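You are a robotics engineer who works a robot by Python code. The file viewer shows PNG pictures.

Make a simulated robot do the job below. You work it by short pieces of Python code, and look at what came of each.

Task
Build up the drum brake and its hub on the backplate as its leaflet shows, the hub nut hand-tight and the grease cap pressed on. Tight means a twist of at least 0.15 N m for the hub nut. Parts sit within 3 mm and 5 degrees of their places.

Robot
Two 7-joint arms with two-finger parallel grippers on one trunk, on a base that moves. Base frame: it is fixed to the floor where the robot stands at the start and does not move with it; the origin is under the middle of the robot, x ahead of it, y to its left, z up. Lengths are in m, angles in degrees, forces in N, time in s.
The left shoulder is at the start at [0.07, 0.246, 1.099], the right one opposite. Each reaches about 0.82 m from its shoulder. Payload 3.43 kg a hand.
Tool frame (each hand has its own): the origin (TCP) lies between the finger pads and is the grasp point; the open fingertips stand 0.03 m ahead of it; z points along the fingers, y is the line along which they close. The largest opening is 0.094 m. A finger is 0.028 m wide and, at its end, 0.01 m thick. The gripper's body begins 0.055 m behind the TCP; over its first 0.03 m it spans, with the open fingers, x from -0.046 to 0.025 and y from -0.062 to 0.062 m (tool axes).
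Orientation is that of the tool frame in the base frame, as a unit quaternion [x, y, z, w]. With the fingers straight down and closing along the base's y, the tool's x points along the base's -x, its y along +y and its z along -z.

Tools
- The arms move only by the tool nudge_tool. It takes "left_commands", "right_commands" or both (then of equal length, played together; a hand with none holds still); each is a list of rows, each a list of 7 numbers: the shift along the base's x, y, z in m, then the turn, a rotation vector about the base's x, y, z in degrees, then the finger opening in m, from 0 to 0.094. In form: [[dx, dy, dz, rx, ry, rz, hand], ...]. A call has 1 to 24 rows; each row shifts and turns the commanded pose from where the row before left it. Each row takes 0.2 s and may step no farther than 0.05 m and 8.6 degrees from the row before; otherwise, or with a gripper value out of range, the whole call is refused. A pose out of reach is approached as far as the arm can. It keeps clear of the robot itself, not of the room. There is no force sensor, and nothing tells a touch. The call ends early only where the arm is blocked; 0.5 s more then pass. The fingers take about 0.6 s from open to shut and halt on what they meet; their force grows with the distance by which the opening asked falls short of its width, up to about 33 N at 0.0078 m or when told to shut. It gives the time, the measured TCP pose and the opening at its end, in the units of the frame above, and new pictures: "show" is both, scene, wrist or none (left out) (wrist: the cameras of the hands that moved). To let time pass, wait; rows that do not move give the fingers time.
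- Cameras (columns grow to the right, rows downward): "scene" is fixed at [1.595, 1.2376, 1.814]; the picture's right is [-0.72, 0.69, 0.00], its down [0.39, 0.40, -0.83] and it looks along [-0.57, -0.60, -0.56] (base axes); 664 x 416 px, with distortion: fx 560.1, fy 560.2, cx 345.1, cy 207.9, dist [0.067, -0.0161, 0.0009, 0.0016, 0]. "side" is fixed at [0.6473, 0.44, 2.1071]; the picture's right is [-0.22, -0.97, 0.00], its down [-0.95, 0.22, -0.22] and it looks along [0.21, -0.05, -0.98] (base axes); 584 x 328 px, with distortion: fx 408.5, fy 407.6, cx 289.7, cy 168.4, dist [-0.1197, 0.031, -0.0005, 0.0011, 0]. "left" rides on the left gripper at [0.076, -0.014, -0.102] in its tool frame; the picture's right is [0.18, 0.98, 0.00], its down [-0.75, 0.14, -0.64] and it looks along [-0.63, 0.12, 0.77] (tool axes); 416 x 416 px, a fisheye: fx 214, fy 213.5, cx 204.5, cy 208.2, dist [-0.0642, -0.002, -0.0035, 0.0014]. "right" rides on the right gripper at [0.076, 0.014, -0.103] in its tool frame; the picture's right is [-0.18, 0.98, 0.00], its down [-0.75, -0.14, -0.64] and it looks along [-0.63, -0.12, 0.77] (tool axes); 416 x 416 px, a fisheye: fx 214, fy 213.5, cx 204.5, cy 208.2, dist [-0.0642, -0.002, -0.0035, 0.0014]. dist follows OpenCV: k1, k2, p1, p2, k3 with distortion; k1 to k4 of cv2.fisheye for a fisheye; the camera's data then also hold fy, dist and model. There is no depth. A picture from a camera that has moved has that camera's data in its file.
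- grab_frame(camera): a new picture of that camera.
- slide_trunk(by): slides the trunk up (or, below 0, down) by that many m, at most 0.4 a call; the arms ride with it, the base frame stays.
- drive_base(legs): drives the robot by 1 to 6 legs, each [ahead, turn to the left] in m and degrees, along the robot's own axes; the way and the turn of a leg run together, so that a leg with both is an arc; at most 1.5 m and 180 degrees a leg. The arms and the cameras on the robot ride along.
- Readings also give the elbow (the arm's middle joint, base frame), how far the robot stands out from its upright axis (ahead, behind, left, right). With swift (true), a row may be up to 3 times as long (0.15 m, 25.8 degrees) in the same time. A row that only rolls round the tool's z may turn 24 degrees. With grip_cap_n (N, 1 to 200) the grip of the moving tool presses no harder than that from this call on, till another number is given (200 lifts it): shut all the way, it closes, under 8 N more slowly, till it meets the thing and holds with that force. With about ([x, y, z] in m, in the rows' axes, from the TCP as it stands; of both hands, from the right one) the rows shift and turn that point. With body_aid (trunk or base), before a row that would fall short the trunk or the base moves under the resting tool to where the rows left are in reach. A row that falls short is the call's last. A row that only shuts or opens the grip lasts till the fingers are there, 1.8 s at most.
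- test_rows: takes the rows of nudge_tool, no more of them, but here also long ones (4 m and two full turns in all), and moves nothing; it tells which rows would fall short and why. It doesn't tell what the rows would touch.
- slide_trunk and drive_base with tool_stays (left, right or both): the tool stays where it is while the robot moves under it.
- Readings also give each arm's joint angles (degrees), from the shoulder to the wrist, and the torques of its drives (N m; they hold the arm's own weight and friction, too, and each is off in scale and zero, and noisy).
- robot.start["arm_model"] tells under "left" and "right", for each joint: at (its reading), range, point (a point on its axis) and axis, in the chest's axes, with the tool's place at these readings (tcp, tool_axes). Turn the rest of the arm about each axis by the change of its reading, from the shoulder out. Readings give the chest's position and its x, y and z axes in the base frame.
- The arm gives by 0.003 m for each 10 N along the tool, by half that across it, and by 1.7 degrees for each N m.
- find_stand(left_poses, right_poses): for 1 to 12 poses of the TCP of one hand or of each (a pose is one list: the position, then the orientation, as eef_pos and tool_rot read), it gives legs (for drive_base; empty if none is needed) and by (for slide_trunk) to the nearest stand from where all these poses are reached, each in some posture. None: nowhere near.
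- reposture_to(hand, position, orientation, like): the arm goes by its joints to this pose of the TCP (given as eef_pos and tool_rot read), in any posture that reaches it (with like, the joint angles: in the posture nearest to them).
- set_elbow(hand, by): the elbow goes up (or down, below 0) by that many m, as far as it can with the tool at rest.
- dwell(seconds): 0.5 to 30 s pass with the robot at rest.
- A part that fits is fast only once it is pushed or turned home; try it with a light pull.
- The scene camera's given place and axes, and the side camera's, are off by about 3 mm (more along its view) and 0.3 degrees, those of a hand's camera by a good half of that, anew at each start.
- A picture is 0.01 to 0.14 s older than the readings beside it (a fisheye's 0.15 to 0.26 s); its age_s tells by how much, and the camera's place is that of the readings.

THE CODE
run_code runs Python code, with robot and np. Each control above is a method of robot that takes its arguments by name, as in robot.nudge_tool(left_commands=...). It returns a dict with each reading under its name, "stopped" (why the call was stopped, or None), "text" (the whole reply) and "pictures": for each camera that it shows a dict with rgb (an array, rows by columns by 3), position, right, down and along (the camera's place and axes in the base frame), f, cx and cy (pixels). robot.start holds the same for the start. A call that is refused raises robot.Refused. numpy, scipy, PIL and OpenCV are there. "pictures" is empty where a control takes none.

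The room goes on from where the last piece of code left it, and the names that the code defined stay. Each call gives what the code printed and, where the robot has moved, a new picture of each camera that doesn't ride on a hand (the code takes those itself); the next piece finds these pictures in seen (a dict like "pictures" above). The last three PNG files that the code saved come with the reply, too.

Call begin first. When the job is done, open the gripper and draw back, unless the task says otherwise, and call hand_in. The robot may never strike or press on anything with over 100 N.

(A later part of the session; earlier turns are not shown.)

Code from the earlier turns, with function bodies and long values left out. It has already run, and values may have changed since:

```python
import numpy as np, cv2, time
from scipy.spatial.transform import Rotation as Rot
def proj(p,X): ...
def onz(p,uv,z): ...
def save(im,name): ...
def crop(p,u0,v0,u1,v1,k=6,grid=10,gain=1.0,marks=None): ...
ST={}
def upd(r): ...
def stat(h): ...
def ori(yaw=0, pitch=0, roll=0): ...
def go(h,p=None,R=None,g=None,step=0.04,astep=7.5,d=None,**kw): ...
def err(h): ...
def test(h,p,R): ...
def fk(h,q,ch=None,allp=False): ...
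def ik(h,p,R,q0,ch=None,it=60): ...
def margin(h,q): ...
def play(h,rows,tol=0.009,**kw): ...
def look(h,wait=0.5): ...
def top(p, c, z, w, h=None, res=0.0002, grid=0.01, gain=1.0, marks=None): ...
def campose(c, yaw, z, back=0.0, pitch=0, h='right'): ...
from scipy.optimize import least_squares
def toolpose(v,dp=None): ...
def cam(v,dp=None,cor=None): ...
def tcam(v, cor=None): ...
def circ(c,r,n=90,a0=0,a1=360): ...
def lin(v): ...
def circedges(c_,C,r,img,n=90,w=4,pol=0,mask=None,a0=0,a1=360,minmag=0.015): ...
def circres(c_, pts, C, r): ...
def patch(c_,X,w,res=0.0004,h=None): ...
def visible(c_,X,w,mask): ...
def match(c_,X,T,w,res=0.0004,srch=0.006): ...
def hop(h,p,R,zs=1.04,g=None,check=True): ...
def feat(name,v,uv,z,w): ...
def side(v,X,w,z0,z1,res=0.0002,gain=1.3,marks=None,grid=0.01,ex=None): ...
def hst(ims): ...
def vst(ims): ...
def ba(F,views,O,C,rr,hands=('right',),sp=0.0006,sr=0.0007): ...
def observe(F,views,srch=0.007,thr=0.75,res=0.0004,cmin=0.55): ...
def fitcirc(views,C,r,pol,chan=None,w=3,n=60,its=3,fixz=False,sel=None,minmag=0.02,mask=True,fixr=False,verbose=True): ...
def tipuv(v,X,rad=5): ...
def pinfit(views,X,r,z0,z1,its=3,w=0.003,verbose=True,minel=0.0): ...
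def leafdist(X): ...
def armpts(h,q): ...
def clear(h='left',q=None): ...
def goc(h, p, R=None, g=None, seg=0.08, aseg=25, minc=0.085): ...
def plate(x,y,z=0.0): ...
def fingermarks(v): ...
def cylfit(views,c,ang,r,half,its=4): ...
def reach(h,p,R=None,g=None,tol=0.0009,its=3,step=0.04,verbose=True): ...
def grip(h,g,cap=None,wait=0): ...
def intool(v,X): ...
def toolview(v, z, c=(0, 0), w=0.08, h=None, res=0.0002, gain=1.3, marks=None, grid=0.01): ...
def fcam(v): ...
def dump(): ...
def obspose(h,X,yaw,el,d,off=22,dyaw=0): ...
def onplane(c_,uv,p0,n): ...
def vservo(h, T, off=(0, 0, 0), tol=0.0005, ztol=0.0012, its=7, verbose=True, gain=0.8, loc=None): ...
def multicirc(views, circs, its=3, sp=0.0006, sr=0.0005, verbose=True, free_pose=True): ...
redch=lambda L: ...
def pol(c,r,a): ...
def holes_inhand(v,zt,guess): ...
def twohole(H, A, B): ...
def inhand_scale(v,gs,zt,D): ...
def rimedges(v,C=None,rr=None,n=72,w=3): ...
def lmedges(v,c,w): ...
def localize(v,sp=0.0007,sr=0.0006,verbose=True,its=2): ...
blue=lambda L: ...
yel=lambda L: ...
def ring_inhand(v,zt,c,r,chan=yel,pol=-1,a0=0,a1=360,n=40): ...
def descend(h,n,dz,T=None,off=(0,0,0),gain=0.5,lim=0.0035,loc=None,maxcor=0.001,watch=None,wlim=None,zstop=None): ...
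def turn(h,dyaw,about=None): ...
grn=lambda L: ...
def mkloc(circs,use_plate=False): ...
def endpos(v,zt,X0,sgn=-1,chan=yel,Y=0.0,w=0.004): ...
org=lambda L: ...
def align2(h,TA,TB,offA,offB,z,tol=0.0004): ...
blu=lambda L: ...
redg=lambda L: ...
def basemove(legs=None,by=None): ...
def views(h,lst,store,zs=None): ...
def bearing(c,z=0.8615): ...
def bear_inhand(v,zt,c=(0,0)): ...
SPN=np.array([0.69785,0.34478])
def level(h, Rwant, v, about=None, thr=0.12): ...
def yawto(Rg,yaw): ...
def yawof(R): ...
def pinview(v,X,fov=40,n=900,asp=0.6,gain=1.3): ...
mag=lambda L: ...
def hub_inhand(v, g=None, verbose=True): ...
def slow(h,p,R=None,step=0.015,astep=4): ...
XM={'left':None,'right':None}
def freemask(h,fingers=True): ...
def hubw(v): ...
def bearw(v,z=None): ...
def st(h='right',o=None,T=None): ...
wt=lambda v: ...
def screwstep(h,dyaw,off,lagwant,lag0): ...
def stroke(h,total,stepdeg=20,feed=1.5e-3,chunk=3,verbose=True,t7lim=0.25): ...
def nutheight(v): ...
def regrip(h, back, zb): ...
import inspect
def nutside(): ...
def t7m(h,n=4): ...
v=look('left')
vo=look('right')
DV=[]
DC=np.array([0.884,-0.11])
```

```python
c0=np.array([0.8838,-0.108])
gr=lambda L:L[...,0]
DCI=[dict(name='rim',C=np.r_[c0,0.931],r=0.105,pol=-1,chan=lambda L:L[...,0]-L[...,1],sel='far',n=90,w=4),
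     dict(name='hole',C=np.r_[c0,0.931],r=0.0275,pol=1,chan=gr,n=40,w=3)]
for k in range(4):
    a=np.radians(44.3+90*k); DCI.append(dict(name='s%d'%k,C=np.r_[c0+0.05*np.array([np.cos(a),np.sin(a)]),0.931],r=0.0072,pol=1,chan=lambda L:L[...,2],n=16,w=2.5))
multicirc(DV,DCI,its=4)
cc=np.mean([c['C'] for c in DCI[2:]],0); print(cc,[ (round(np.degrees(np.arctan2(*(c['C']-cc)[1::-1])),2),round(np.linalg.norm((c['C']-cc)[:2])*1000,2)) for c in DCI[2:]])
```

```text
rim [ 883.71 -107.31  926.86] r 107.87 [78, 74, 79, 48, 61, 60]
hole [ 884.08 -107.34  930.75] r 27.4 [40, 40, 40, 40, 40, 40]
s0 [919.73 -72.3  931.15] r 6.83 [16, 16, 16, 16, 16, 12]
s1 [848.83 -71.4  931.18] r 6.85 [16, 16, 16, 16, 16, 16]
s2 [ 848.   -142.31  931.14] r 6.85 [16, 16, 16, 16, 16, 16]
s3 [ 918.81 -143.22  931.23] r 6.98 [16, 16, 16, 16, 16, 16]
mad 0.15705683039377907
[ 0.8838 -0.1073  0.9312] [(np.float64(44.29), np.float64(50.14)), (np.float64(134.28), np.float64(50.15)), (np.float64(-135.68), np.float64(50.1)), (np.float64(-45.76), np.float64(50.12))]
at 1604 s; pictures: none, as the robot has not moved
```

```python
DC=np.array([0.8838,-0.1073])
go('right',d=[0,0,0.03])
p,R=obspose('right',np.r_[DC,0.905],30,14,0.26,off=15); print(p); 
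pm=np.array([0.80,-0.15,1.07]); go('right',pm,ori(20,20))
print(test('right',p,R))
q,ok=ik('right',p,R,ST['right_joint angles']); print(q,ok,margin('right',q))
```

```text
[ 0.782  -0.182   0.9846]
every row is in reach
[135.7544 130.6913  50.4803 102.2688 -47.2525 -68.6944 -44.4014] True [ 34.2456  16.3087  96.5197  41.7312 116.7475  95.3056 127.5986]
at 1608 s; pictures: scene, side
```

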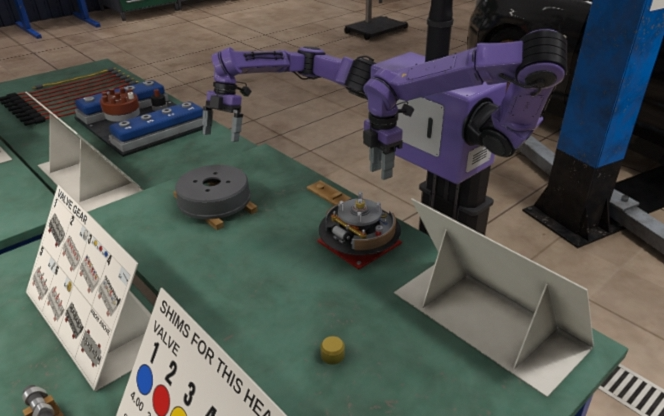

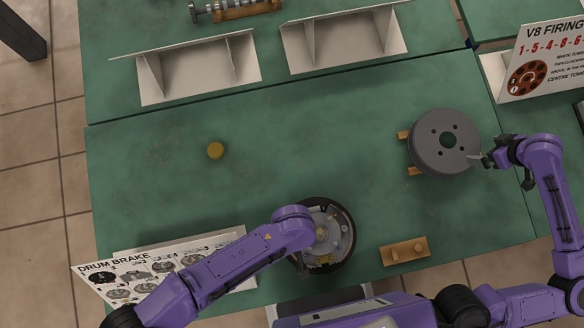

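```python
go('right',p+[0,0,0.04],R); go('right',p,R)
vd=look('right')
save(vst([cv2.resize(vd['rgb'],None,fx=1.5,fy=1.5),side(vd,DC,0.28,0.82,0.96,0.00025,gain=1.4)]),'a.png')
```

```text
at 1612 s; pictures: scene, side, a.png
```

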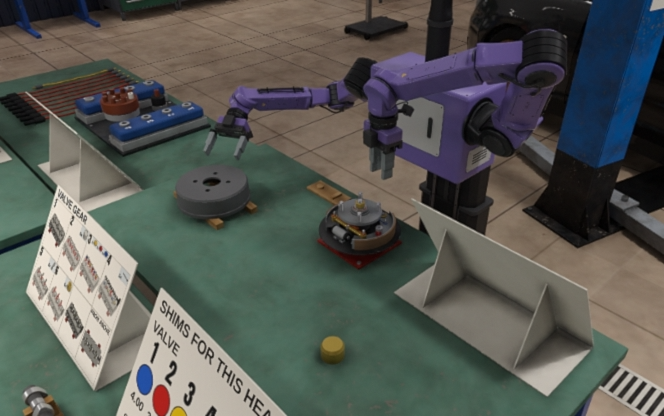

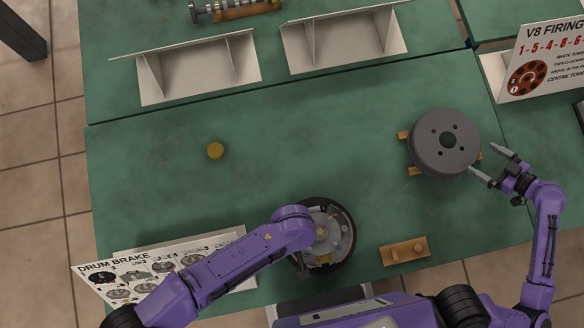

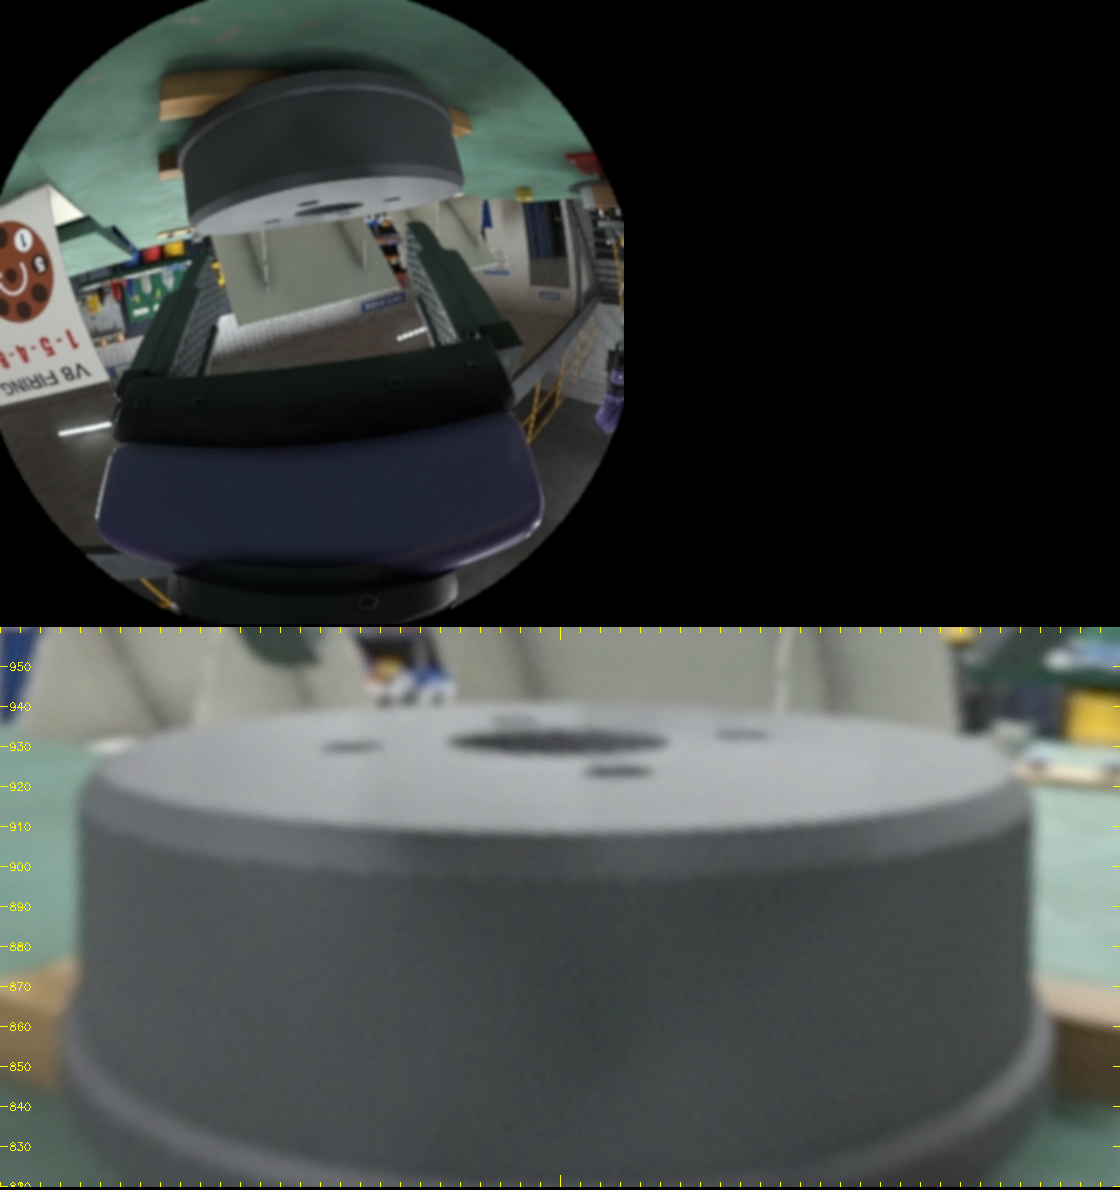

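```python
c_=cam(vd); d=DC-c_['position'][:2]; dist=np.linalg.norm(d); d/=dist; print(dist,c_['position'])
a=side(vd,DC-d*0.108,0.10,0.84,0.94,0.0002,gain=1.8)
# tangent silhouettes
ang=np.arcsin(0.108/dist); L=np.sqrt(dist**2-0.108**2); ims=[a]
for s in (1,-1):
    dd=Rot.from_euler('z',s*ang).apply(np.r_[d,0])[:2]; X=c_['position'][:2]+dd*L
    ims.append(side(vd,X,0.04,0.84,0.94,0.0002,gain=1.5))
save(hst(ims),'a.png')
```

```text
0.2531362187687714 [ 0.664  -0.2329  0.9634]
at 1612 s; pictures: a.png
```

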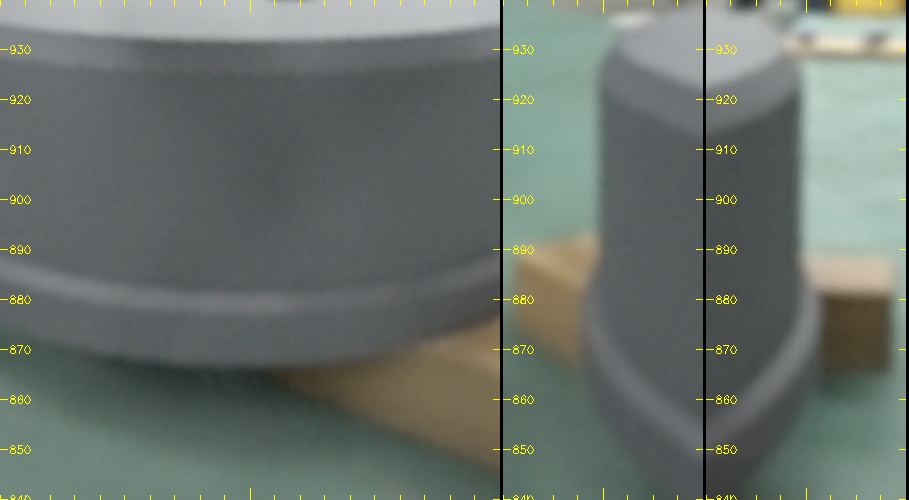

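```python
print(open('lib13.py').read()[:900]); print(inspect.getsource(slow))
go('right',d=[0,0,0.06]); go('right',[0.84,-0.16,1.06],ori(-11))
U=np.array([np.cos(np.radians(-101)),np.sin(np.radians(-101)),0])
Rg=ori(-11); print(Rg.apply([0,1,0]),U)
# tilt so that the outer finger (at +U) is lower
ax=np.cross([0,0,1],U); Rg=Rot.from_rotvec(ax*2,degrees=True)*Rg
print('outer dir',Rg.apply([0,-1,0]))
ZT=0.931
tipmid=np.r_[DC,ZT-0.0095]+U*0.066
locD=mkloc([dict(c,minmag=0.015) for c in DCI[1:]])
go('right',tipmid-Rg.apply([0,0,0.03])+[0,0,0.025],Rg,0.094)
v=vservo('right',tipmid+[0,0,0.02],(0,0,0.03),tol=0.0008,ztol=0.001,loc=locD)
tp,tR=toolpose(v)
mk=[tp+tR@[a,b,0.03] for a in(-0.014,0.014) for b in (-0.047,-0.057,0.047,0.057)]
save(hst([v['rgb'],top(cam(v),DC+U[:2]*0.04,ZT,0.22,0.16,0.0004,grid=0.02,gain=1.3,marks=[(m[0],m[1]) for m in mk]+[(DC[0],DC[1],0.0275),(DC[0],DC[1],0.108)])]),'a.png'); stat('right')
```

```text
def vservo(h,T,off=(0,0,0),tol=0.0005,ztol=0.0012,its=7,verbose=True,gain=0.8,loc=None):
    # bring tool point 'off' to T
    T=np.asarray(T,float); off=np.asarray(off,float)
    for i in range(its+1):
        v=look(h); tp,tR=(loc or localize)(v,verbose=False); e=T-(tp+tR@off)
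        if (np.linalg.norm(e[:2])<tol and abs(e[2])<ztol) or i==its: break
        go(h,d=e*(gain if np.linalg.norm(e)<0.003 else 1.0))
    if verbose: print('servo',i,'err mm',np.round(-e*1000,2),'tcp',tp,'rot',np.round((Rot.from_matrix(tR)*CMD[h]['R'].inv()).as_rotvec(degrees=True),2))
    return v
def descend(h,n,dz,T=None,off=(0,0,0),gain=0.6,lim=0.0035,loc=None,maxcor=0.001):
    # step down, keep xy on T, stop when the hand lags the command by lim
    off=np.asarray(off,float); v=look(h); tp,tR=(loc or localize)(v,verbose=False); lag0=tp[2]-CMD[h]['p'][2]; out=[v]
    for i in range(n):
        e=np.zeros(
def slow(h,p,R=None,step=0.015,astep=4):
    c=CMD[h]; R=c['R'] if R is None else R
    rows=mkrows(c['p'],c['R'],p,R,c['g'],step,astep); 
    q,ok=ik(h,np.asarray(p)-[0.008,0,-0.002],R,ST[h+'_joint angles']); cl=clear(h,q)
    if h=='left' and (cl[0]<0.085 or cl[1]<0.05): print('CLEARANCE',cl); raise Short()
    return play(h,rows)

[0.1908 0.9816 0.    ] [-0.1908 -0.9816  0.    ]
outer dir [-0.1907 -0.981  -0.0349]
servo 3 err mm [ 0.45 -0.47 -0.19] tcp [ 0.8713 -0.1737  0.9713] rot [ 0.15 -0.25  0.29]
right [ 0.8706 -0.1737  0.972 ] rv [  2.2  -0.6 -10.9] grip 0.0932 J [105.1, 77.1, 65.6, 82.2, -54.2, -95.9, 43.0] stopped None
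at 1621 s; pictures: scene, side, a.png
```

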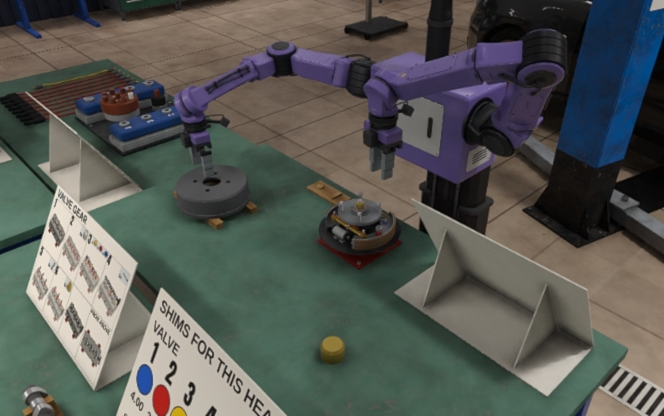

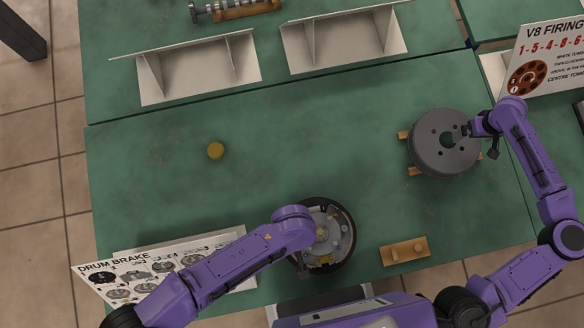

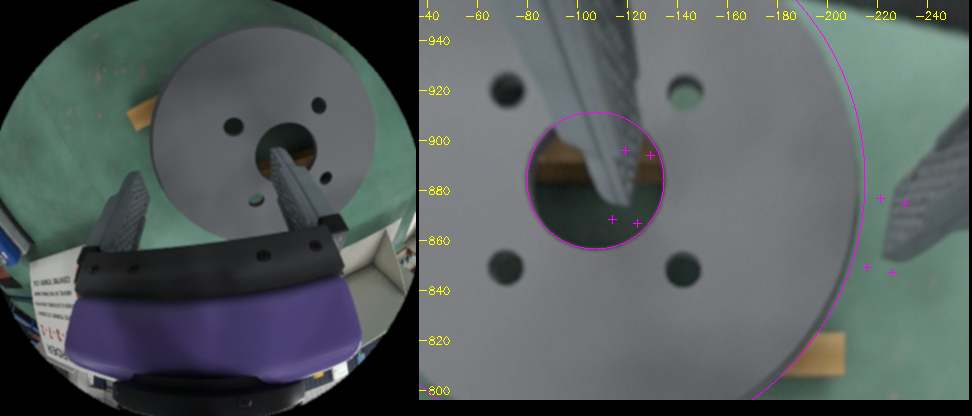

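```python
def taum(h,n=4):
    return np.mean([upd(robot.dwell(seconds=0.5))[h+'_joint torques'] for j in range(n)],0)
o=descend('right',4,0.005,tipmid,(0,0,0.03),loc=locD,lim=0.0025)
v=vservo('right',tipmid,(0,0,0.03),tol=0.0008,ztol=0.0007,loc=locD,its=3)
tau0=taum('right'); print('tau0',tau0)
print(grip('right',0.088,cap=200)); print(grip('right',0.0,wait=1))
vg=look('right'); locD(vg); print(toolpose(vg)[0],err('right'),taum('right'))
save(hst([vg['rgb'],top(cam(vg),DC+U[:2]*0.04,ZT,0.22,0.16,0.0004,grid=0.02,gain=1.3,marks=[(DC[0],DC[1],0.0275),(DC[0],DC[1],0.108)])]),'a.png'); stat('right')
```

```text
z 966.7 (936.7) lag 0.6 xy [-0.1 -0.8] tilt [ 0.2 -0.1  0.3] t1 9.98 
 z 960.6 (930.6) lag -0.5 xy [-0.5 -0.1] tilt [ 0.2 -0.2  0.2] t1 9.93 
 z 955.9 (925.9) lag -0.2 xy [-1.2  0.3] tilt [ 0.1 -0.2  0.3] t1 10.12 
 z 950.0 (920.1) lag -1.1 xy [-0.2 -0.6] tilt [ 0.2 -0.2  0.2] t1 9.57 
servo 2 err mm [-0.72 -0.25  0.26] tcp [ 0.8702 -0.1735  0.9517] rot [ 0.17 -0.19  0.22]
tau0 [ 9.9025 -3.215   7.1025 -0.5375  0.1     0.195  -0.06  ]
0.0876
0.0837
loc [ 1.35 -0.46 -0.63] [27, 12, 16, 16, 14]
[ 0.8714 -0.1742  0.951 ] (array([ 1.05, -0.3 , -3.71]), array([-0.17, -0.12, -1.18])) [ 9.12   -3.99    6.55    0.715   0.3175 -0.1425 -0.6875]
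right [ 0.87   -0.1738  0.9516] rv [  1.8  -0.3 -12.2] grip 0.0837 J [103.5, 76.5, 64.1, 81.7, -55.6, -92.2, 42.6] stopped None
at 1635 s; pictures: scene, side, a.png
```

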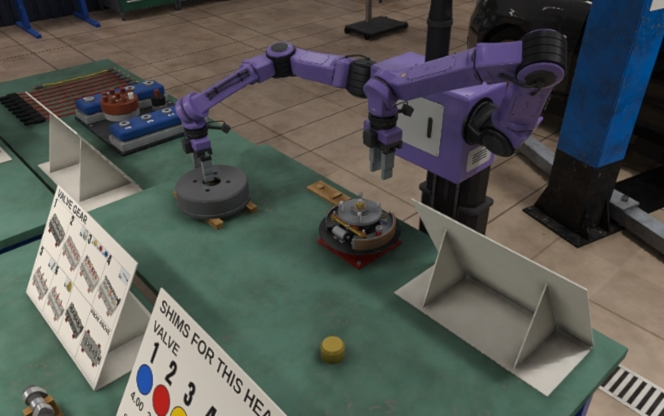

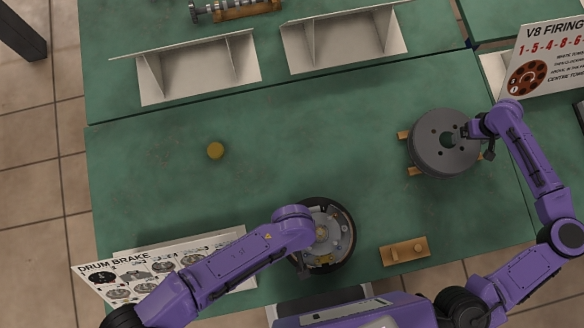

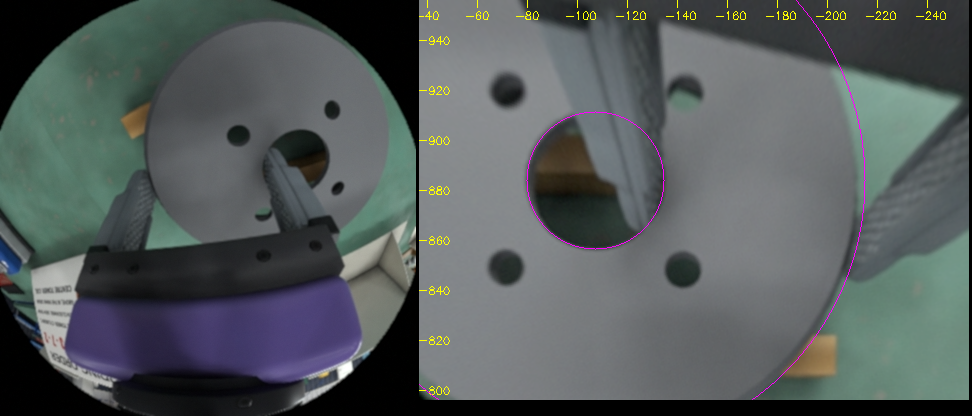

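```python
src='''
DMOD=[dict(C=np.array([0,0,-0.0003]),r=0.0274,pol=1,ch=0,n=48)]+[dict(C=np.r_[0.0501*np.cos(np.radians(45+90*k)),0.0501*np.sin(np.radians(45+90*k)),0],r=0.00685,pol=0,ch=2,n=16) for k in range(4)]
DRIM=dict(C=np.array([0,0,-0.0043]),r=0.1079,pol=-1,ch='rg',n=120,sel='far')
def drumcam(t,x):
    # camera t (in some frame) expressed in the drum frame; x = drum pose (p, rotvec) in that frame
    R=Rot.from_rotvec(x[3:]).as_matrix(); q=dict(t); q['position']=R.T@(np.asarray(t['position'])-x[:3])
    for k in('right','down','along'): q[k]=R.T@np.asarray(t[k])
    return q
def drumfit(v,x0,t=None,mask=None,its=3,rim=True,verbose=False):
    t=fcam(v) if t is None else t; L=lin(v); x=np.array(x0,float); mask=DMASK if mask is None else mask
    for it in range(its):
        q=drumcam(t,x); E=[]
        for c in DMOD+([DRIM] if rim else []):
            img=L[...,0]-L[...,1] if c['ch']=='rg' else L[...,c['ch']]
            e=circedges(q,c['C'],c['r'],img,c['n'],3.5 if it==0 else 2,c['pol'],mask,minmag=0.012)
            if c.get('sel') and len(e):
                X=onz(q,e,c['C'][2]); no=X[:,:2]/np.linalg.norm(X[:,:2],axis=1)[:,None]; d=q['position']-X; d/=np.linalg.norm(d,axis=1)[:,None]
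                e=e[(d[:,:2]*no).sum(1)<0.3]
            if len(e)>3: E.append((e,c))
        def fun(y):
            q=drumcam(t,y); return np.r_[np.concatenate([circres(q,e,c['C'],c['r']) for e,c in E]),(y-x0)*np.array([30]*3+[3]*3)]
        s=least_squares(fun,x,loss='cauchy',f_scale=0.3,x_scale=1e-3); x=s.x
    if verbose: print([len(e) for e,c in E],np.median(np.abs(s.fun)))
    v['DE']=E
    return x
def dworld(v,x):
    tp,tR=toolpose(v); M=np.diag([-1,1,-1.]); P=tp+tR@M@x[:3]; R=tR@M@Rot.from_rotvec(x[3:]).as_matrix()
    return P,R
def dshow(v,x):
    P,R=dworld(v,x); n=R[:,2]
    return 'inhand %s rv %s | world %s tilt(x,y) %s yaw %.2f'%(np.round(x[:3]*1000,2),np.round(np.degrees(x[3:]),2),np.round(P*1000,1),np.round(np.degrees([-n[1],n[0]]),2),np.degrees(np.arctan2(R[1,0],R[0,0])))
'''
open('lib19.py','w').write(src); exec(src)
DMASK=np.zeros((416,416),np.uint8); cv2.circle(DMASK,(204,208),205,1,-1)
cv2.fillPoly(DMASK,[np.array([(70,245),(345,214),(416,416),(0,416)])],0)
cv2.fillPoly(DMASK,[np.array([(130,166),(153,166),(158,197),(150,250),(78,250),(104,194)])],0)
cv2.fillPoly(DMASK,[np.array([(259,143),(279,143),(302,164),(342,215),(285,235),(259,180)])],0)
tp,tR=toolpose(vg); M=np.diag([-1,1,-1.]); Rw=Rot.from_euler('z',-0.7,degrees=True).as_matrix()
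x0=np.r_[M@tR.T@(np.r_[DC,0.9311]-tp),Rot.from_matrix(M@tR.T@Rw).as_rotvec()]
xd=drumfit(vg,x0,verbose=True); print(dshow(vg,x0)); print(dshow(vg,xd)); xd0=xd.copy()
for i in range(6):
    go('right',d=[0,0,0.002],tol=0.016); v=look('right'); xd=drumfit(v,xd); print(dshow(v,xd),v['grip'],err('right'),np.round(v['tau'],1))
    if xd[2]-xd0[2]<-0.003: print('slip'); break
save(crop(v,130,0,416,260,4,20,marks=np.vstack([e for e,c in v['DE']])),'a.png')
```

```text
[24, 16, 16, 16, 16, 49] 0.21239383306272444
inhand [ -1.84  67.21 -22.35] rv [-2.09  0.3  11.37] | world [ 883.8 -107.3  931.1] tilt(x,y) [-0.  0.] yaw -0.70
inhand [ -1.7   67.31 -22.39] rv [-1.27 -0.1  11.56] | world [ 884.  -107.2  931.1] tilt(x,y) [ 0.77 -0.5 ] yaw -0.51
inhand [ -1.61  67.36 -22.45] rv [-1.21 -0.11 11.53] | world [ 882.6 -106.7  931.6] tilt(x,y) [ 0.8  -0.48] yaw -0.47 0.0837 (array([ 1.05, -0.3 , -5.71]), array([-0.17, -0.12, -1.18])) [11.8 -4.2  9.1 -0.3 -0.  -0.1 -0.7]
inhand [ -1.61  67.32 -22.35] rv [-1.18 -0.13 11.46] | world [ 882.6 -106.8  931.7] tilt(x,y) [ 0.79 -0.51] yaw -0.52 0.0837 (array([ 1.05, -0.3 , -7.71]), array([-0.04, -0.02, -0.95])) [12.7 -3.7  8.8 -0.4 -0.1 -0.4 -0.6]
inhand [ -1.6   67.29 -22.28] rv [-1.15 -0.12 11.41] | world [ 882.6 -106.8  931.8] tilt(x,y) [ 0.77 -0.5 ] yaw -0.53 0.0836 (array([ 1.15, -0.3 , -9.61]), array([-0.05, -0.13, -0.95])) [14.  -4.  10.7 -0.7  0.1 -0.4 -0.6]
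inhand [ -1.57  67.34 -22.32] rv [-1.05 -0.12 11.32] | world [ 882.6 -106.8  931.7] tilt(x,y) [ 0.74 -0.49] yaw -0.56 0.0836 (array([  1.15,  -0.3 , -11.51]), array([-0.29, -0.23, -0.83])) [15.6 -4.  11.6 -1.2 -0.  -0.3 -0.6]
inhand [ -1.75  67.35 -22.69] rv [-0.62 -0.31 10.95] | world [ 884.7 -107.   932.7] tilt(x,y) [ 0.68 -0.5 ] yaw -0.44 0.0835 (array([  4.05,  -0.5 , -11.51]), array([-0.74, -0.08, -0.25])) [17.4 -5.5 13.5 -1.5  0.3  0.1 -0.2]
inhand [ -1.74  67.38 -23.21] rv [-0.89 -0.52 10.98] | world [ 883.3 -106.8  933.5] tilt(x,y) [ 0.03 -0.52] yaw -0.37 0.0836 (array([  2.75,  -0.2 , -11.71]), array([-1.06,  0.18, -0.25])) [18.8 -4.4 14.  -2.8  0.3  0.1 -0.3]
at 1641 s; pictures: scene, side, a.png
```

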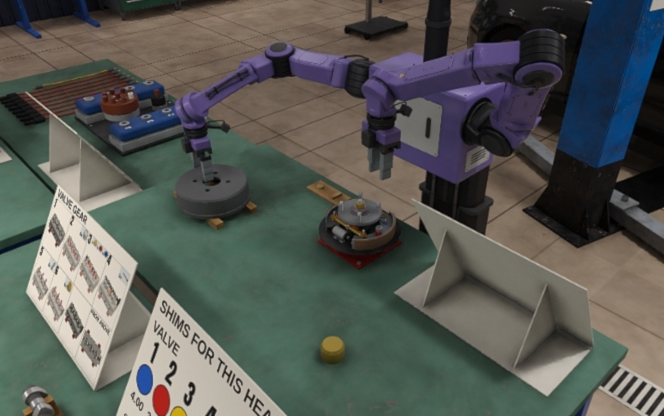

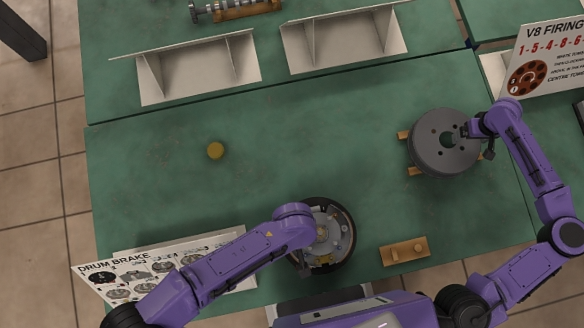

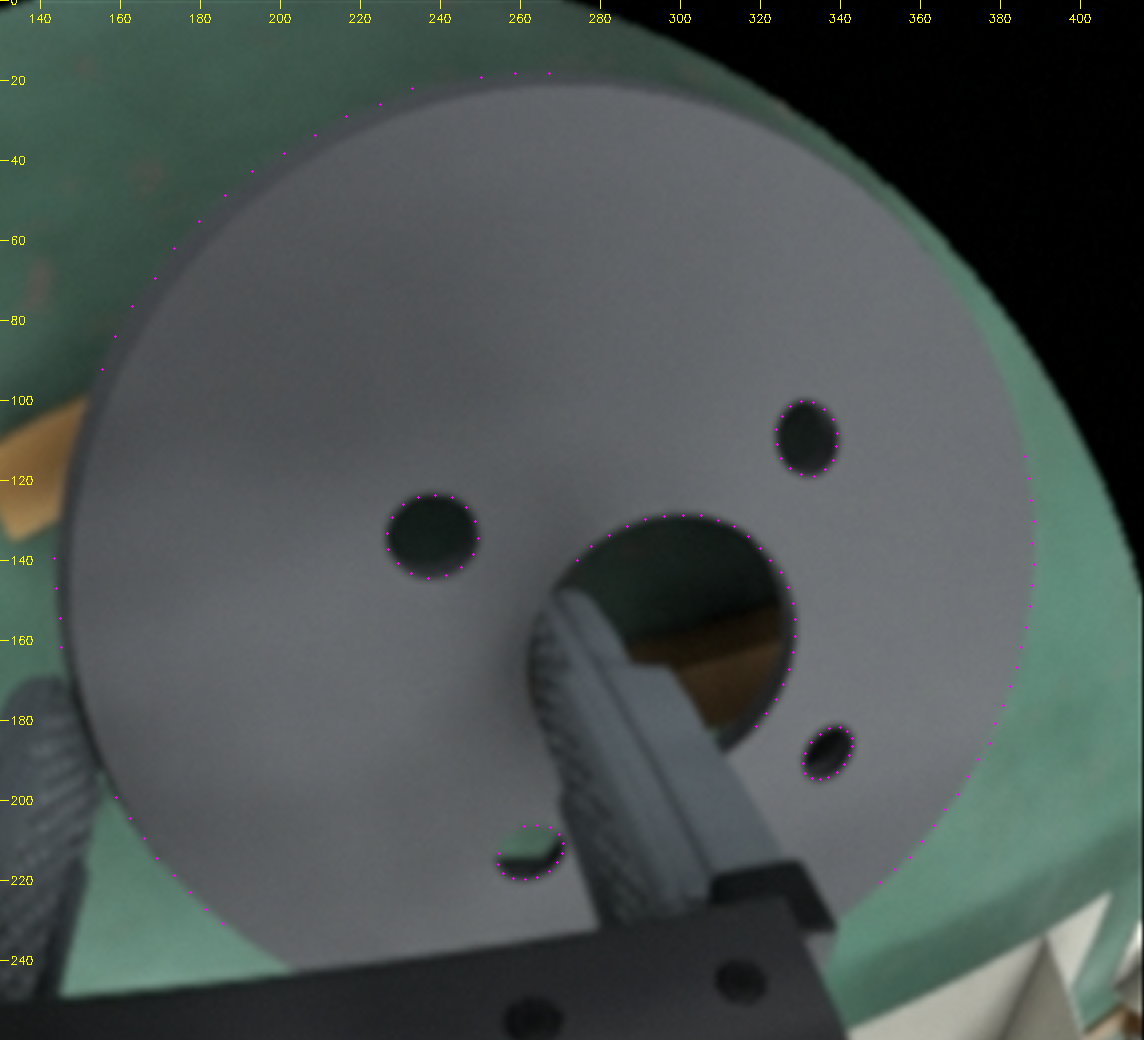

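```python
for i in range(4):
    go('right',d=[0,0,0.002],tol=0.02); v=look('right'); xd=drumfit(v,xd); print(dshow(v,xd),v['grip'],err('right'),np.round(v['tau'],1))
    if xd[2]-xd0[2]<-0.003: print('slip'); break
for i in range(3):
    v=look('right',2.0); xd=drumfit(v,xd); print(round(ST['clock'],1),dshow(v,xd),v['grip'],np.round(v['tau'],1))
save(crop(v,130,0,416,260,3,20,marks=np.vstack([e for e,c in v['DE']])),'a.png')
```

```text
inhand [ -1.78  67.36 -24.39] rv [-1.34 -0.49 10.93] | world [ 881.9 -107.6  934.9] tilt(x,y) [-0.36 -0.55] yaw -0.51 0.0836 (array([  1.25,  -1.  , -11.21]), array([-1.06,  0.18, -0.25])) [18.4 -4.5 13.7 -1.6  0.6  0.2 -0.2]
inhand [ -1.84  67.41 -25.55] rv [-1.83 -0.67 10.81] | world [ 883.4 -107.4  934. ] tilt(x,y) [-0.87 -0.5 ] yaw -0.46 0.0835 (array([  3.05,  -0.9 , -12.91]), array([-0.92,  0.4 , -0.25])) [18.9 -4.8 14.1 -2.4  0.2  0.1 -0.2]
slip
1644.8 inhand [ -1.83  67.4  -25.51] rv [-1.81 -0.6  10.82] | world [ 883.4 -107.4  934.2] tilt(x,y) [-0.84 -0.44] yaw -0.44 0.0835 [18.7 -4.4 14.1 -2.4  0.2  0.2 -0.2]
1646.8 inhand [ -1.79  67.41 -25.6 ] rv [-1.77 -0.7  10.82] | world [ 883.4 -107.4  934.1] tilt(x,y) [-0.8  -0.55] yaw -0.44 0.0835 [18.8 -4.4 14.2 -2.2  0.2  0.3 -0.2]
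1648.8 inhand [ -1.79  67.42 -25.57] rv [-1.79 -0.61 10.82] | world [ 883.4 -107.4  934.1] tilt(x,y) [-0.81 -0.46] yaw -0.43 0.0835 [18.6 -4.3 13.8 -1.9  0.3  0.3 -0.2]
at 1649 s; pictures: scene, side, a.png
```

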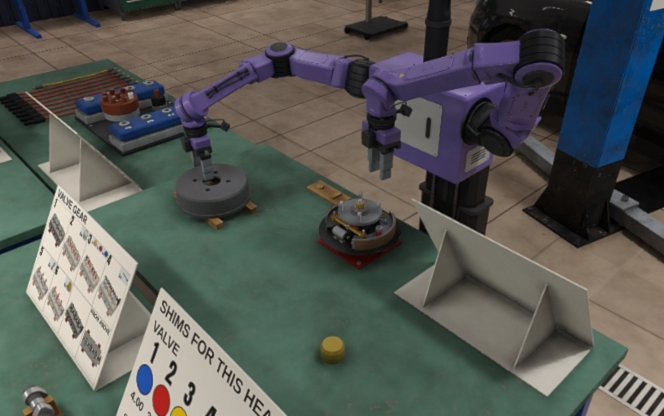

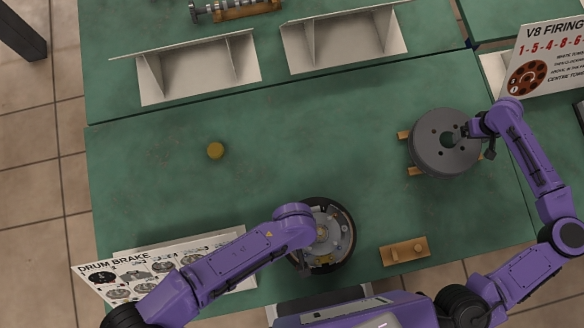

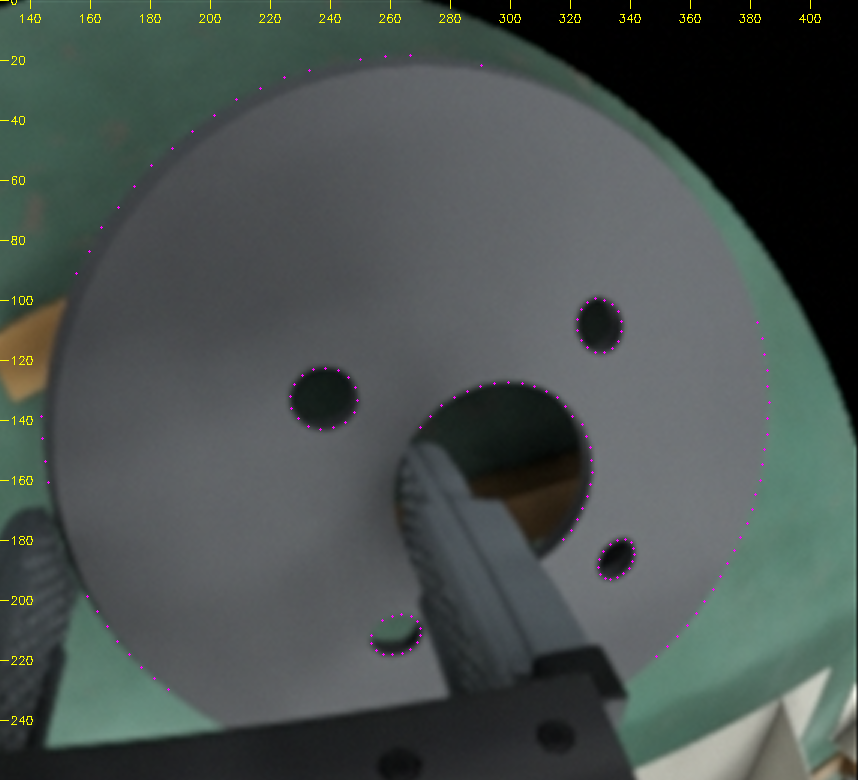

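```python
def jac(h):
    P,T,pts,axs=fk(h,ST[h+'_joint angles'],None,True)
    return np.vstack([np.cross(axs,P-pts).T,axs.T])
J=jac('right'); print(np.round(J,3))
tl=taum('right'); print(tl)
for i in range(8):
    go('right',d=[0,0,-0.002],tol=0.02); v=look('right'); xd=drumfit(v,xd); print(dshow(v,xd),err('right')[0],np.round(v['tau'],1))
    if v['tau'][0]<10.3: break
print(grip('right',0.094,wait=1)); print(err('right'),taum('right'))
```

```text
[[ 0.237 -0.267  0.248 -0.023 -0.014  0.139  0.   ]
 [-0.003 -0.344  0.074  0.37   0.186  0.088  0.   ]
 [ 0.424 -0.073  0.354 -0.032  0.003  0.003  0.   ]
 [-0.008  0.264  0.211  0.176  0.98   0.471  0.011]
 [-1.     0.    -0.976  0.095  0.076 -0.721  0.018]
 [-0.003 -0.965  0.057  0.98  -0.183 -0.508 -1.   ]]
[18.5075 -4.3925 13.9925 -2.24    0.2325  0.18   -0.1775]
inhand [ -1.79  67.35 -25.51] rv [-1.69 -0.49 10.82] | world [ 883.3 -107.7  933.8] tilt(x,y) [-0.34 -0.4 ] yaw -0.39 [  2.95  -1.3  -11.61] [17.8 -4.3 13.4 -1.1  0.5  0.3 -0.1]
inhand [ -1.7   67.33 -25.48] rv [-1.41 -0.26 10.75] | world [ 883.2 -107.5  933.3] tilt(x,y) [ 0.18 -0.55] yaw -0.40 [  2.75  -1.2  -10.51] [17.6 -5.6 13.4 -0.9  0.7  0.4 -0. ]
inhand [ -1.94  65.76 -27.67] rv [-0.9  -0.49  9.9 ] | world [ 882.5 -108.2  931.8] tilt(x,y) [ 0.74 -0.47] yaw -0.80 [ 3.25 -0.6  -7.81] [14.3 -3.8 10.8 -1.8  0.5  0.3  0.3]
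inhand [ -1.93  65.79 -27.66] rv [-1.05 -0.54  9.86] | world [ 882.6 -108.2  931.8] tilt(x,y) [ 0.59 -0.51] yaw -0.85 [ 3.25 -0.6  -5.81] [13.3 -3.5 10.1 -0.6  0.8  0.3  0.2]
inhand [ -1.95  65.74 -27.59] rv [-0.98 -0.35  9.94] | world [ 882.6 -108.2  931.8] tilt(x,y) [ 0.67 -0.41] yaw -0.77 [ 3.25 -0.5  -3.81] [11.3 -3.7  8.4  0.1  1.   0.4  0.2]
inhand [ -1.99  65.76 -27.62] rv [-1.08 -0.38  9.84] | world [ 882.5 -108.1  931.8] tilt(x,y) [ 0.56 -0.45] yaw -0.87 [ 3.25 -0.5  -1.81] [10.8 -3.7  7.6  0.1  1.1  0.4  0.3]
inhand [ -1.99  65.77 -27.59] rv [-1.   -0.25  9.91] | world [ 882.5 -108.1  931.8] tilt(x,y) [ 0.61 -0.48] yaw -0.76 [ 3.15 -0.5   0.19] [ 9.1 -3.3  7.   1.1  1.2  0.5  0.3]
0.0935
(array([ 0.95,  1.1 , -2.01]), array([ 0.16, -0.28, -0.25])) [ 9.7825 -3.715   7.135  -0.7125  0.0875  0.18   -0.095 ]
at 1661 s; pictures: scene, side
```

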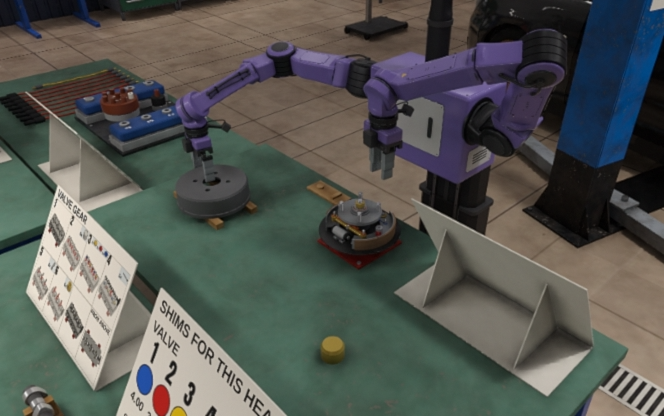

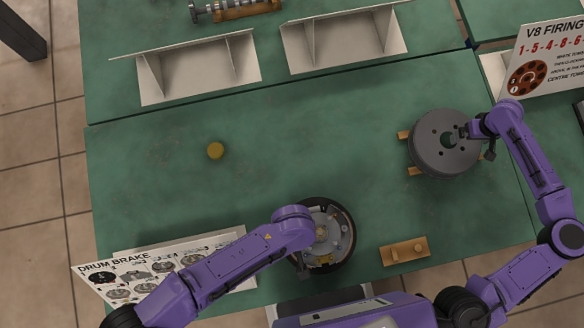

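```python
go('right',d=[0,0,0.03],step=0.015)
Rd=ori(49)
go('right',np.r_[DC,ZT+0.03+0.025],Rd,0.016)
v=look('right')
def fingmask(h,g):
    m=np.zeros((416,416),np.uint8); cv2.circle(m,(204,208),205,1,-1)
    cv2.fillPoly(m,[np.array([(70,245),(345,214),(416,416),(0,416)])],0)
    t=tcam(v)
    for s in(1,-1):
        for (z0,z1,th) in((0.006,0.031,0.012),(-0.055,0.009,0.018)):
            Q=np.array([[a,s*(g/2+b),c] for a in(-0.015,0.015) for b in(-0.001,th) for c in(z0,z1)])
            cv2.fillPoly(m,[cv2.convexHull(np.round(proj(t,Q)).astype(np.int32))],0)
    return cv2.erode(m,np.ones((3,3),np.uint8))
def dinit(v,P,yaw):
    tp,tR=toolpose(v); M=np.diag([-1,1,-1.]); Rw=Rot.from_euler('z',yaw,degrees=True).as_matrix()
    return np.r_[M@tR.T@(np.asarray(P)-tp),Rot.from_matrix(M@tR.T@Rw).as_rotvec()]
DMASK=fingmask('right',0.016)
xd=drumfit(v,dinit(v,np.r_[DC,0.9311],-0.7),verbose=True); print(dshow(v,xd))
save(crop(v['rgb']*(0.6+0.4*DMASK[...,None]),60,0,360,260,3,20,marks=np.vstack([e for e,c in v['DE']])).astype(np.uint8),'a.png'); stat('right'); print(err('right'))
```

```text
[30, 10, 16, 16, 16, 87] 0.21000854188984486
inhand [ -2.65  -0.31 -52.94] rv [  0.23  -0.43 -49.8 ] | world [ 881.6 -109.6  930.7] tilt(x,y) [ 0.41 -0.54] yaw -0.86
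right [ 0.8829 -0.1074  0.9836] rv [ 0.1 -0.1 48.9] grip 0.0157 J [104.8, 73.3, 68.1, 89.9, -55.5, -98.6, -3.7] stopped None
(array([-0.9, -0.1, -2.4]), array([ 0.15, -0.06, -0.07]))
at 1665 s; pictures: scene, side, a.png
```

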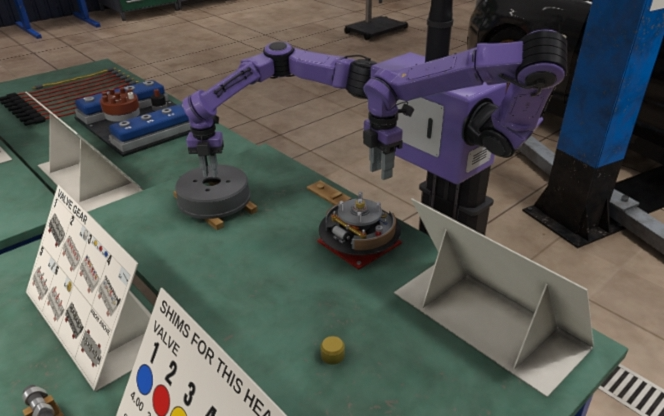

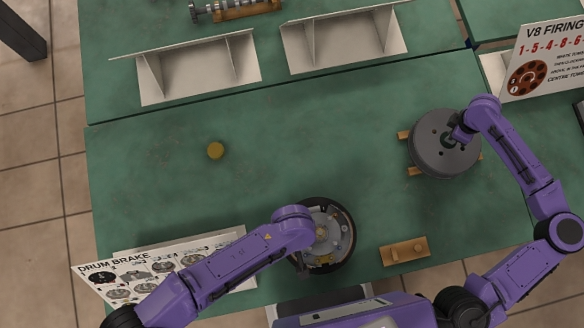

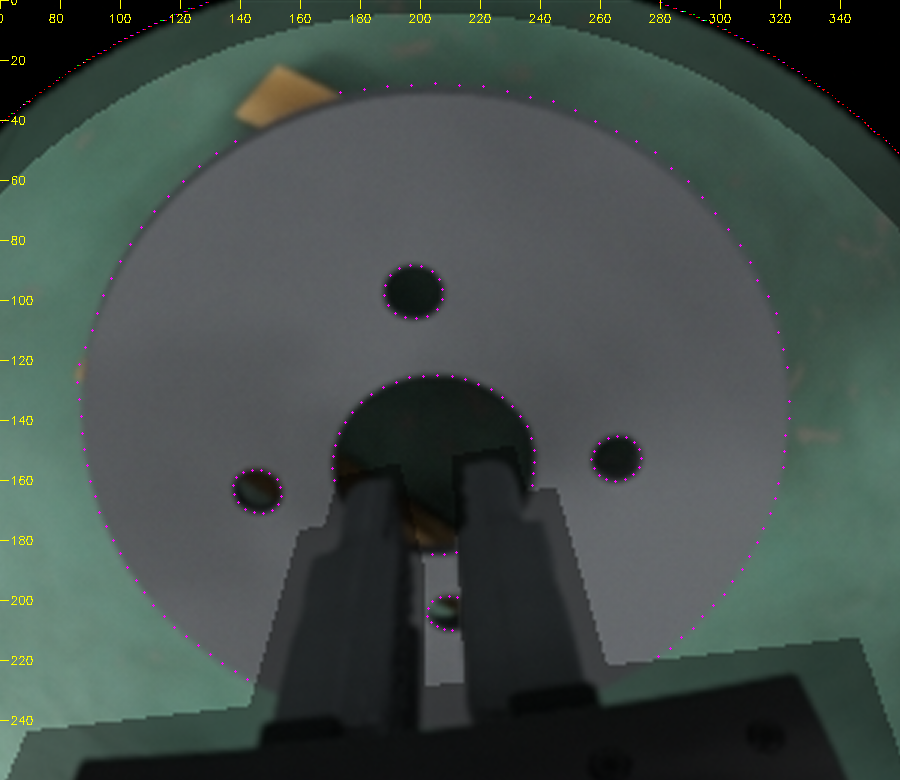

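```python
def toward(v,xd,want):
    tp,tR=toolpose(v); M=np.diag([-1,1,-1.]); return tR@M@(xd[:3]-np.asarray(want))
for zt in (-0.036,-0.024,-0.017,-0.017):
    d=toward(v,xd,[0,0,zt]); 
    P,R=dworld(v,xd); go('right',d=d,step=0.012); v=look('right'); xd=drumfit(v,dinit(v,P,-0.86)); print(dshow(v,xd),err('right')[0])
tau0=taum('right'); print(tau0)
for g in (0.024,0.030,0.05):
    print(g,grip('right',g,cap=200,wait=1))
DMASK=fingmask('right',ST['right_grip_width'])
v=look('right'); xd=drumfit(v,xd); xd0=xd.copy(); print(dshow(v,xd),err('right'),np.round(v['tau'],1))
save(crop(v,60,0,360,260,3,20,marks=np.vstack([e for e,c in v['DE']])),'a.png')
```

```text
inhand [  0.4    0.82 -35.92] rv [  0.28  -0.62 -49.75] | world [ 882.  -109.3  931.8] tilt(x,y) [ 0.6  -0.59] yaw -0.91 [-0.07 -0.71 -1.36]
inhand [ -1.    -0.06 -23.96] rv [  0.28  -0.76 -49.93] | world [ 881.5 -108.   932.3] tilt(x,y) [ 0.7  -0.66] yaw -1.09 [ 0.05  1.34 -0.84]
inhand [  0.07  -0.94 -17.47] rv [  0.4   -0.99 -49.76] | world [ 882.4 -109.3  931.3] tilt(x,y) [ 0.79 -0.8 ] yaw -0.89 [ 0.15  0.71 -1.38]
inhand [  0.23   0.35 -16.33] rv [  0.3   -0.93 -49.71] | world [ 881.2 -109.6  932. ] tilt(x,y) [ 0.68 -0.85] yaw -0.85 [-0.91 -0.03 -1.4 ]
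[10.6425 -2.4225  7.375  -0.3125  0.04    0.1425 -0.075 ]
0.024 0.0235
0.03 0.0297
0.05 0.0314
inhand [  0.21   0.38 -15.85] rv [  0.48  -1.05 -49.66] | world [ 881.3 -109.8  932.1] tilt(x,y) [ 0.88 -0.93] yaw -0.92 (array([-0.81, -0.23, -1.8 ]), array([ 0.1 , -0.21, -0.23])) [10.2 -3.1  6.8  0.1  0.3  0.2 -0.1]
at 1680 s; pictures: scene, side, a.png
```

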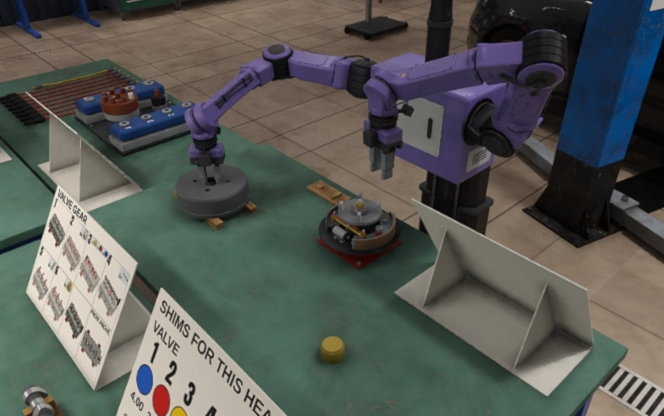

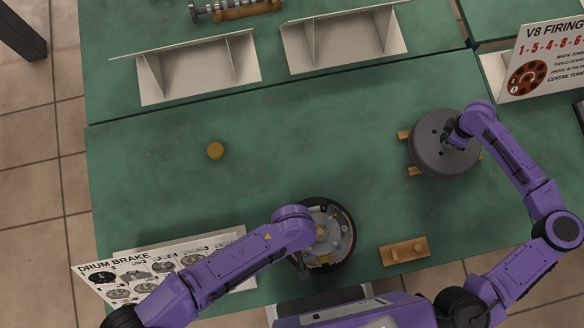

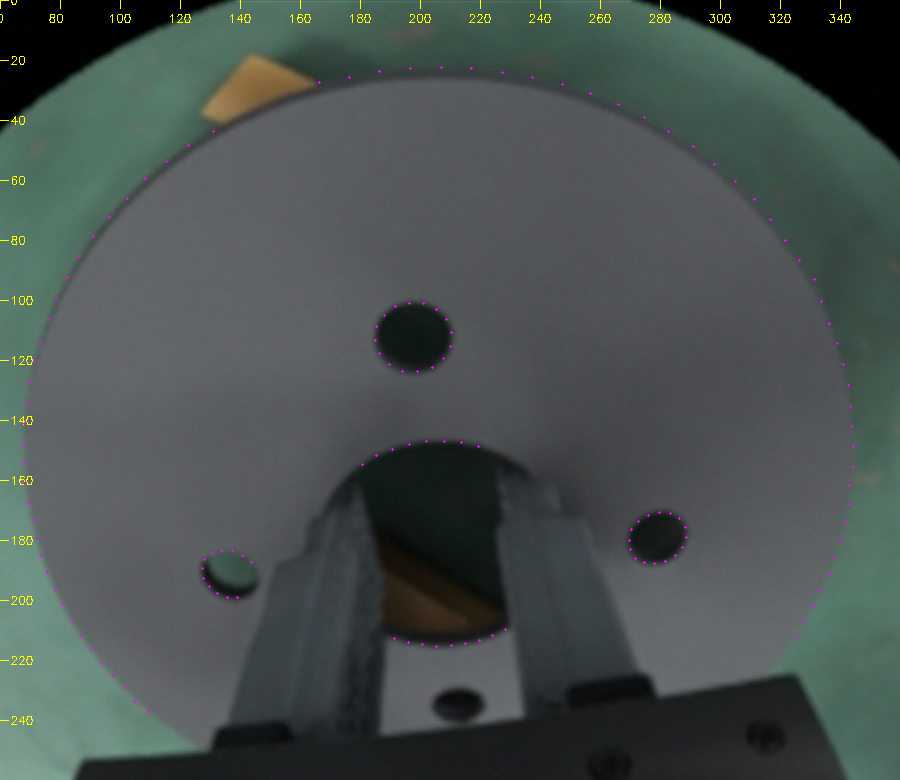

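```python
grip('right',0.094)
for i in range(10):
    go('right',d=[0,0,0.002],tol=0.022); v=look('right'); xd=drumfit(v,xd); print(dshow(v,xd),v['grip'],err('right')[0],np.round(v['tau'][:4],1))
    if xd[2]-xd0[2]<-0.002: print('slip'); break
for i in range(3):
    v=look('right',2.0); xd=drumfit(v,xd); print(round(ST['clock'],1),dshow(v,xd),v['grip'],np.round(v['tau'],1))
```

```text
inhand [  0.28   0.55 -15.87] rv [  0.39  -0.95 -49.55] | world [ 881.2 -109.6  932. ] tilt(x,y) [ 0.73 -0.89] yaw -0.94 0.0315 [-0.81 -0.23 -3.8 ] [12.8 -3.8  8.9 -0.4]
inhand [  0.19   0.46 -15.83] rv [  0.5   -0.99 -49.52] | world [ 881.2 -109.7  932.1] tilt(x,y) [ 0.83 -0.87] yaw -0.92 0.0315 [-0.81 -0.23 -5.8 ] [14.5 -3.  10.6 -0.8]
inhand [  0.17   0.46 -15.78] rv [  0.38  -1.06 -49.65] | world [ 881.2 -109.7  932.1] tilt(x,y) [ 0.83 -0.99] yaw -1.09 0.0315 [-0.81 -0.23 -7.8 ] [15.2 -3.3 11.2 -1. ]
inhand [  0.24   0.58 -15.86] rv [  0.16  -0.97 -49.53] | world [ 881.2 -109.6  932. ] tilt(x,y) [ 0.76 -0.92] yaw -0.88 0.0315 [-0.81 -0.23 -9.8 ] [16.2 -2.2 11.6 -2.3]
inhand [  0.27   0.64 -15.89] rv [  0.13  -0.95 -49.45] | world [ 881.5 -108.8  931.2] tilt(x,y) [ 0.81 -0.93] yaw -0.60 0.0315 [ -0.41   0.47 -12.6 ] [18.4 -3.2 13.3 -1.8]
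inhand [  0.25   0.31 -16.  ] rv [  0.38  -1.01 -49.3 ] | world [ 883.6 -111.5  932.2] tilt(x,y) [ 0.9  -0.72] yaw -0.24 0.0315 [  1.49  -1.93 -13.5 ] [21.  -5.  15.6 -1.8]
inhand [  0.24   0.35 -16.04] rv [  0.22  -0.96 -49.31] | world [ 884.6 -111.7  932.6] tilt(x,y) [ 0.88 -0.65] yaw -0.09 0.0315 [  2.49  -2.23 -15.1 ] [22.2 -4.1 15.9 -1.4]
inhand [  0.25   0.52 -16.06] rv [  0.12  -0.95 -49.18] | world [ 884.2 -112.8  933.9] tilt(x,y) [ 0.7  -0.21] yaw 0.12 0.0315 [  2.39  -3.43 -15.7 ] [21.9 -5.  16.4 -1.1]
inhand [  0.28   0.43 -16.19] rv [  0.1   -0.97 -49.33] | world [ 884.1 -112.8  935.6] tilt(x,y) [ 0.6  -0.49] yaw -0.04 0.0318 [  2.09  -3.33 -15.9 ] [23.  -4.4 16.1 -1.9]
inhand [  0.25   0.51 -16.16] rv [  0.06  -0.8  -49.05] | world [ 883.9 -110.9  938.5] tilt(x,y) [ 0.68 -0.12] yaw 0.09 0.0318 [  2.09  -1.53 -15.  ] [22.2 -5.8 16.  -1.9]
1730.2 inhand [  0.29   0.41 -16.29] rv [ -0.05  -0.85 -49.18] | world [ 884.2 -111.3  937.7] tilt(x,y) [ 0.54 -0.33] yaw -0.02 0.0318 [22.5 -5.4 16.6 -1.8  0.2  0.2 -0. ]
1734.4 inhand [  0.28   0.51 -16.36] rv [ -0.13  -0.72 -48.99] | world [ 884.  -111.5  937.7] tilt(x,y) [ 0.37 -0.28] yaw 0.39 0.0318 [22.3 -5.2 16.4 -1.4  0.   0.2 -0.1]
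1738.5 inhand [  0.27   0.3  -16.38] rv [  0.05  -0.73 -48.9 ] | world [ 884.  -111.4  938.1] tilt(x,y) [ 0.61 -0.22] yaw 0.41 0.0318 [21.7 -5.4 16.4 -1.6 -0.   0.1 -0.1]
at 1739 s; pictures: scene, side
```

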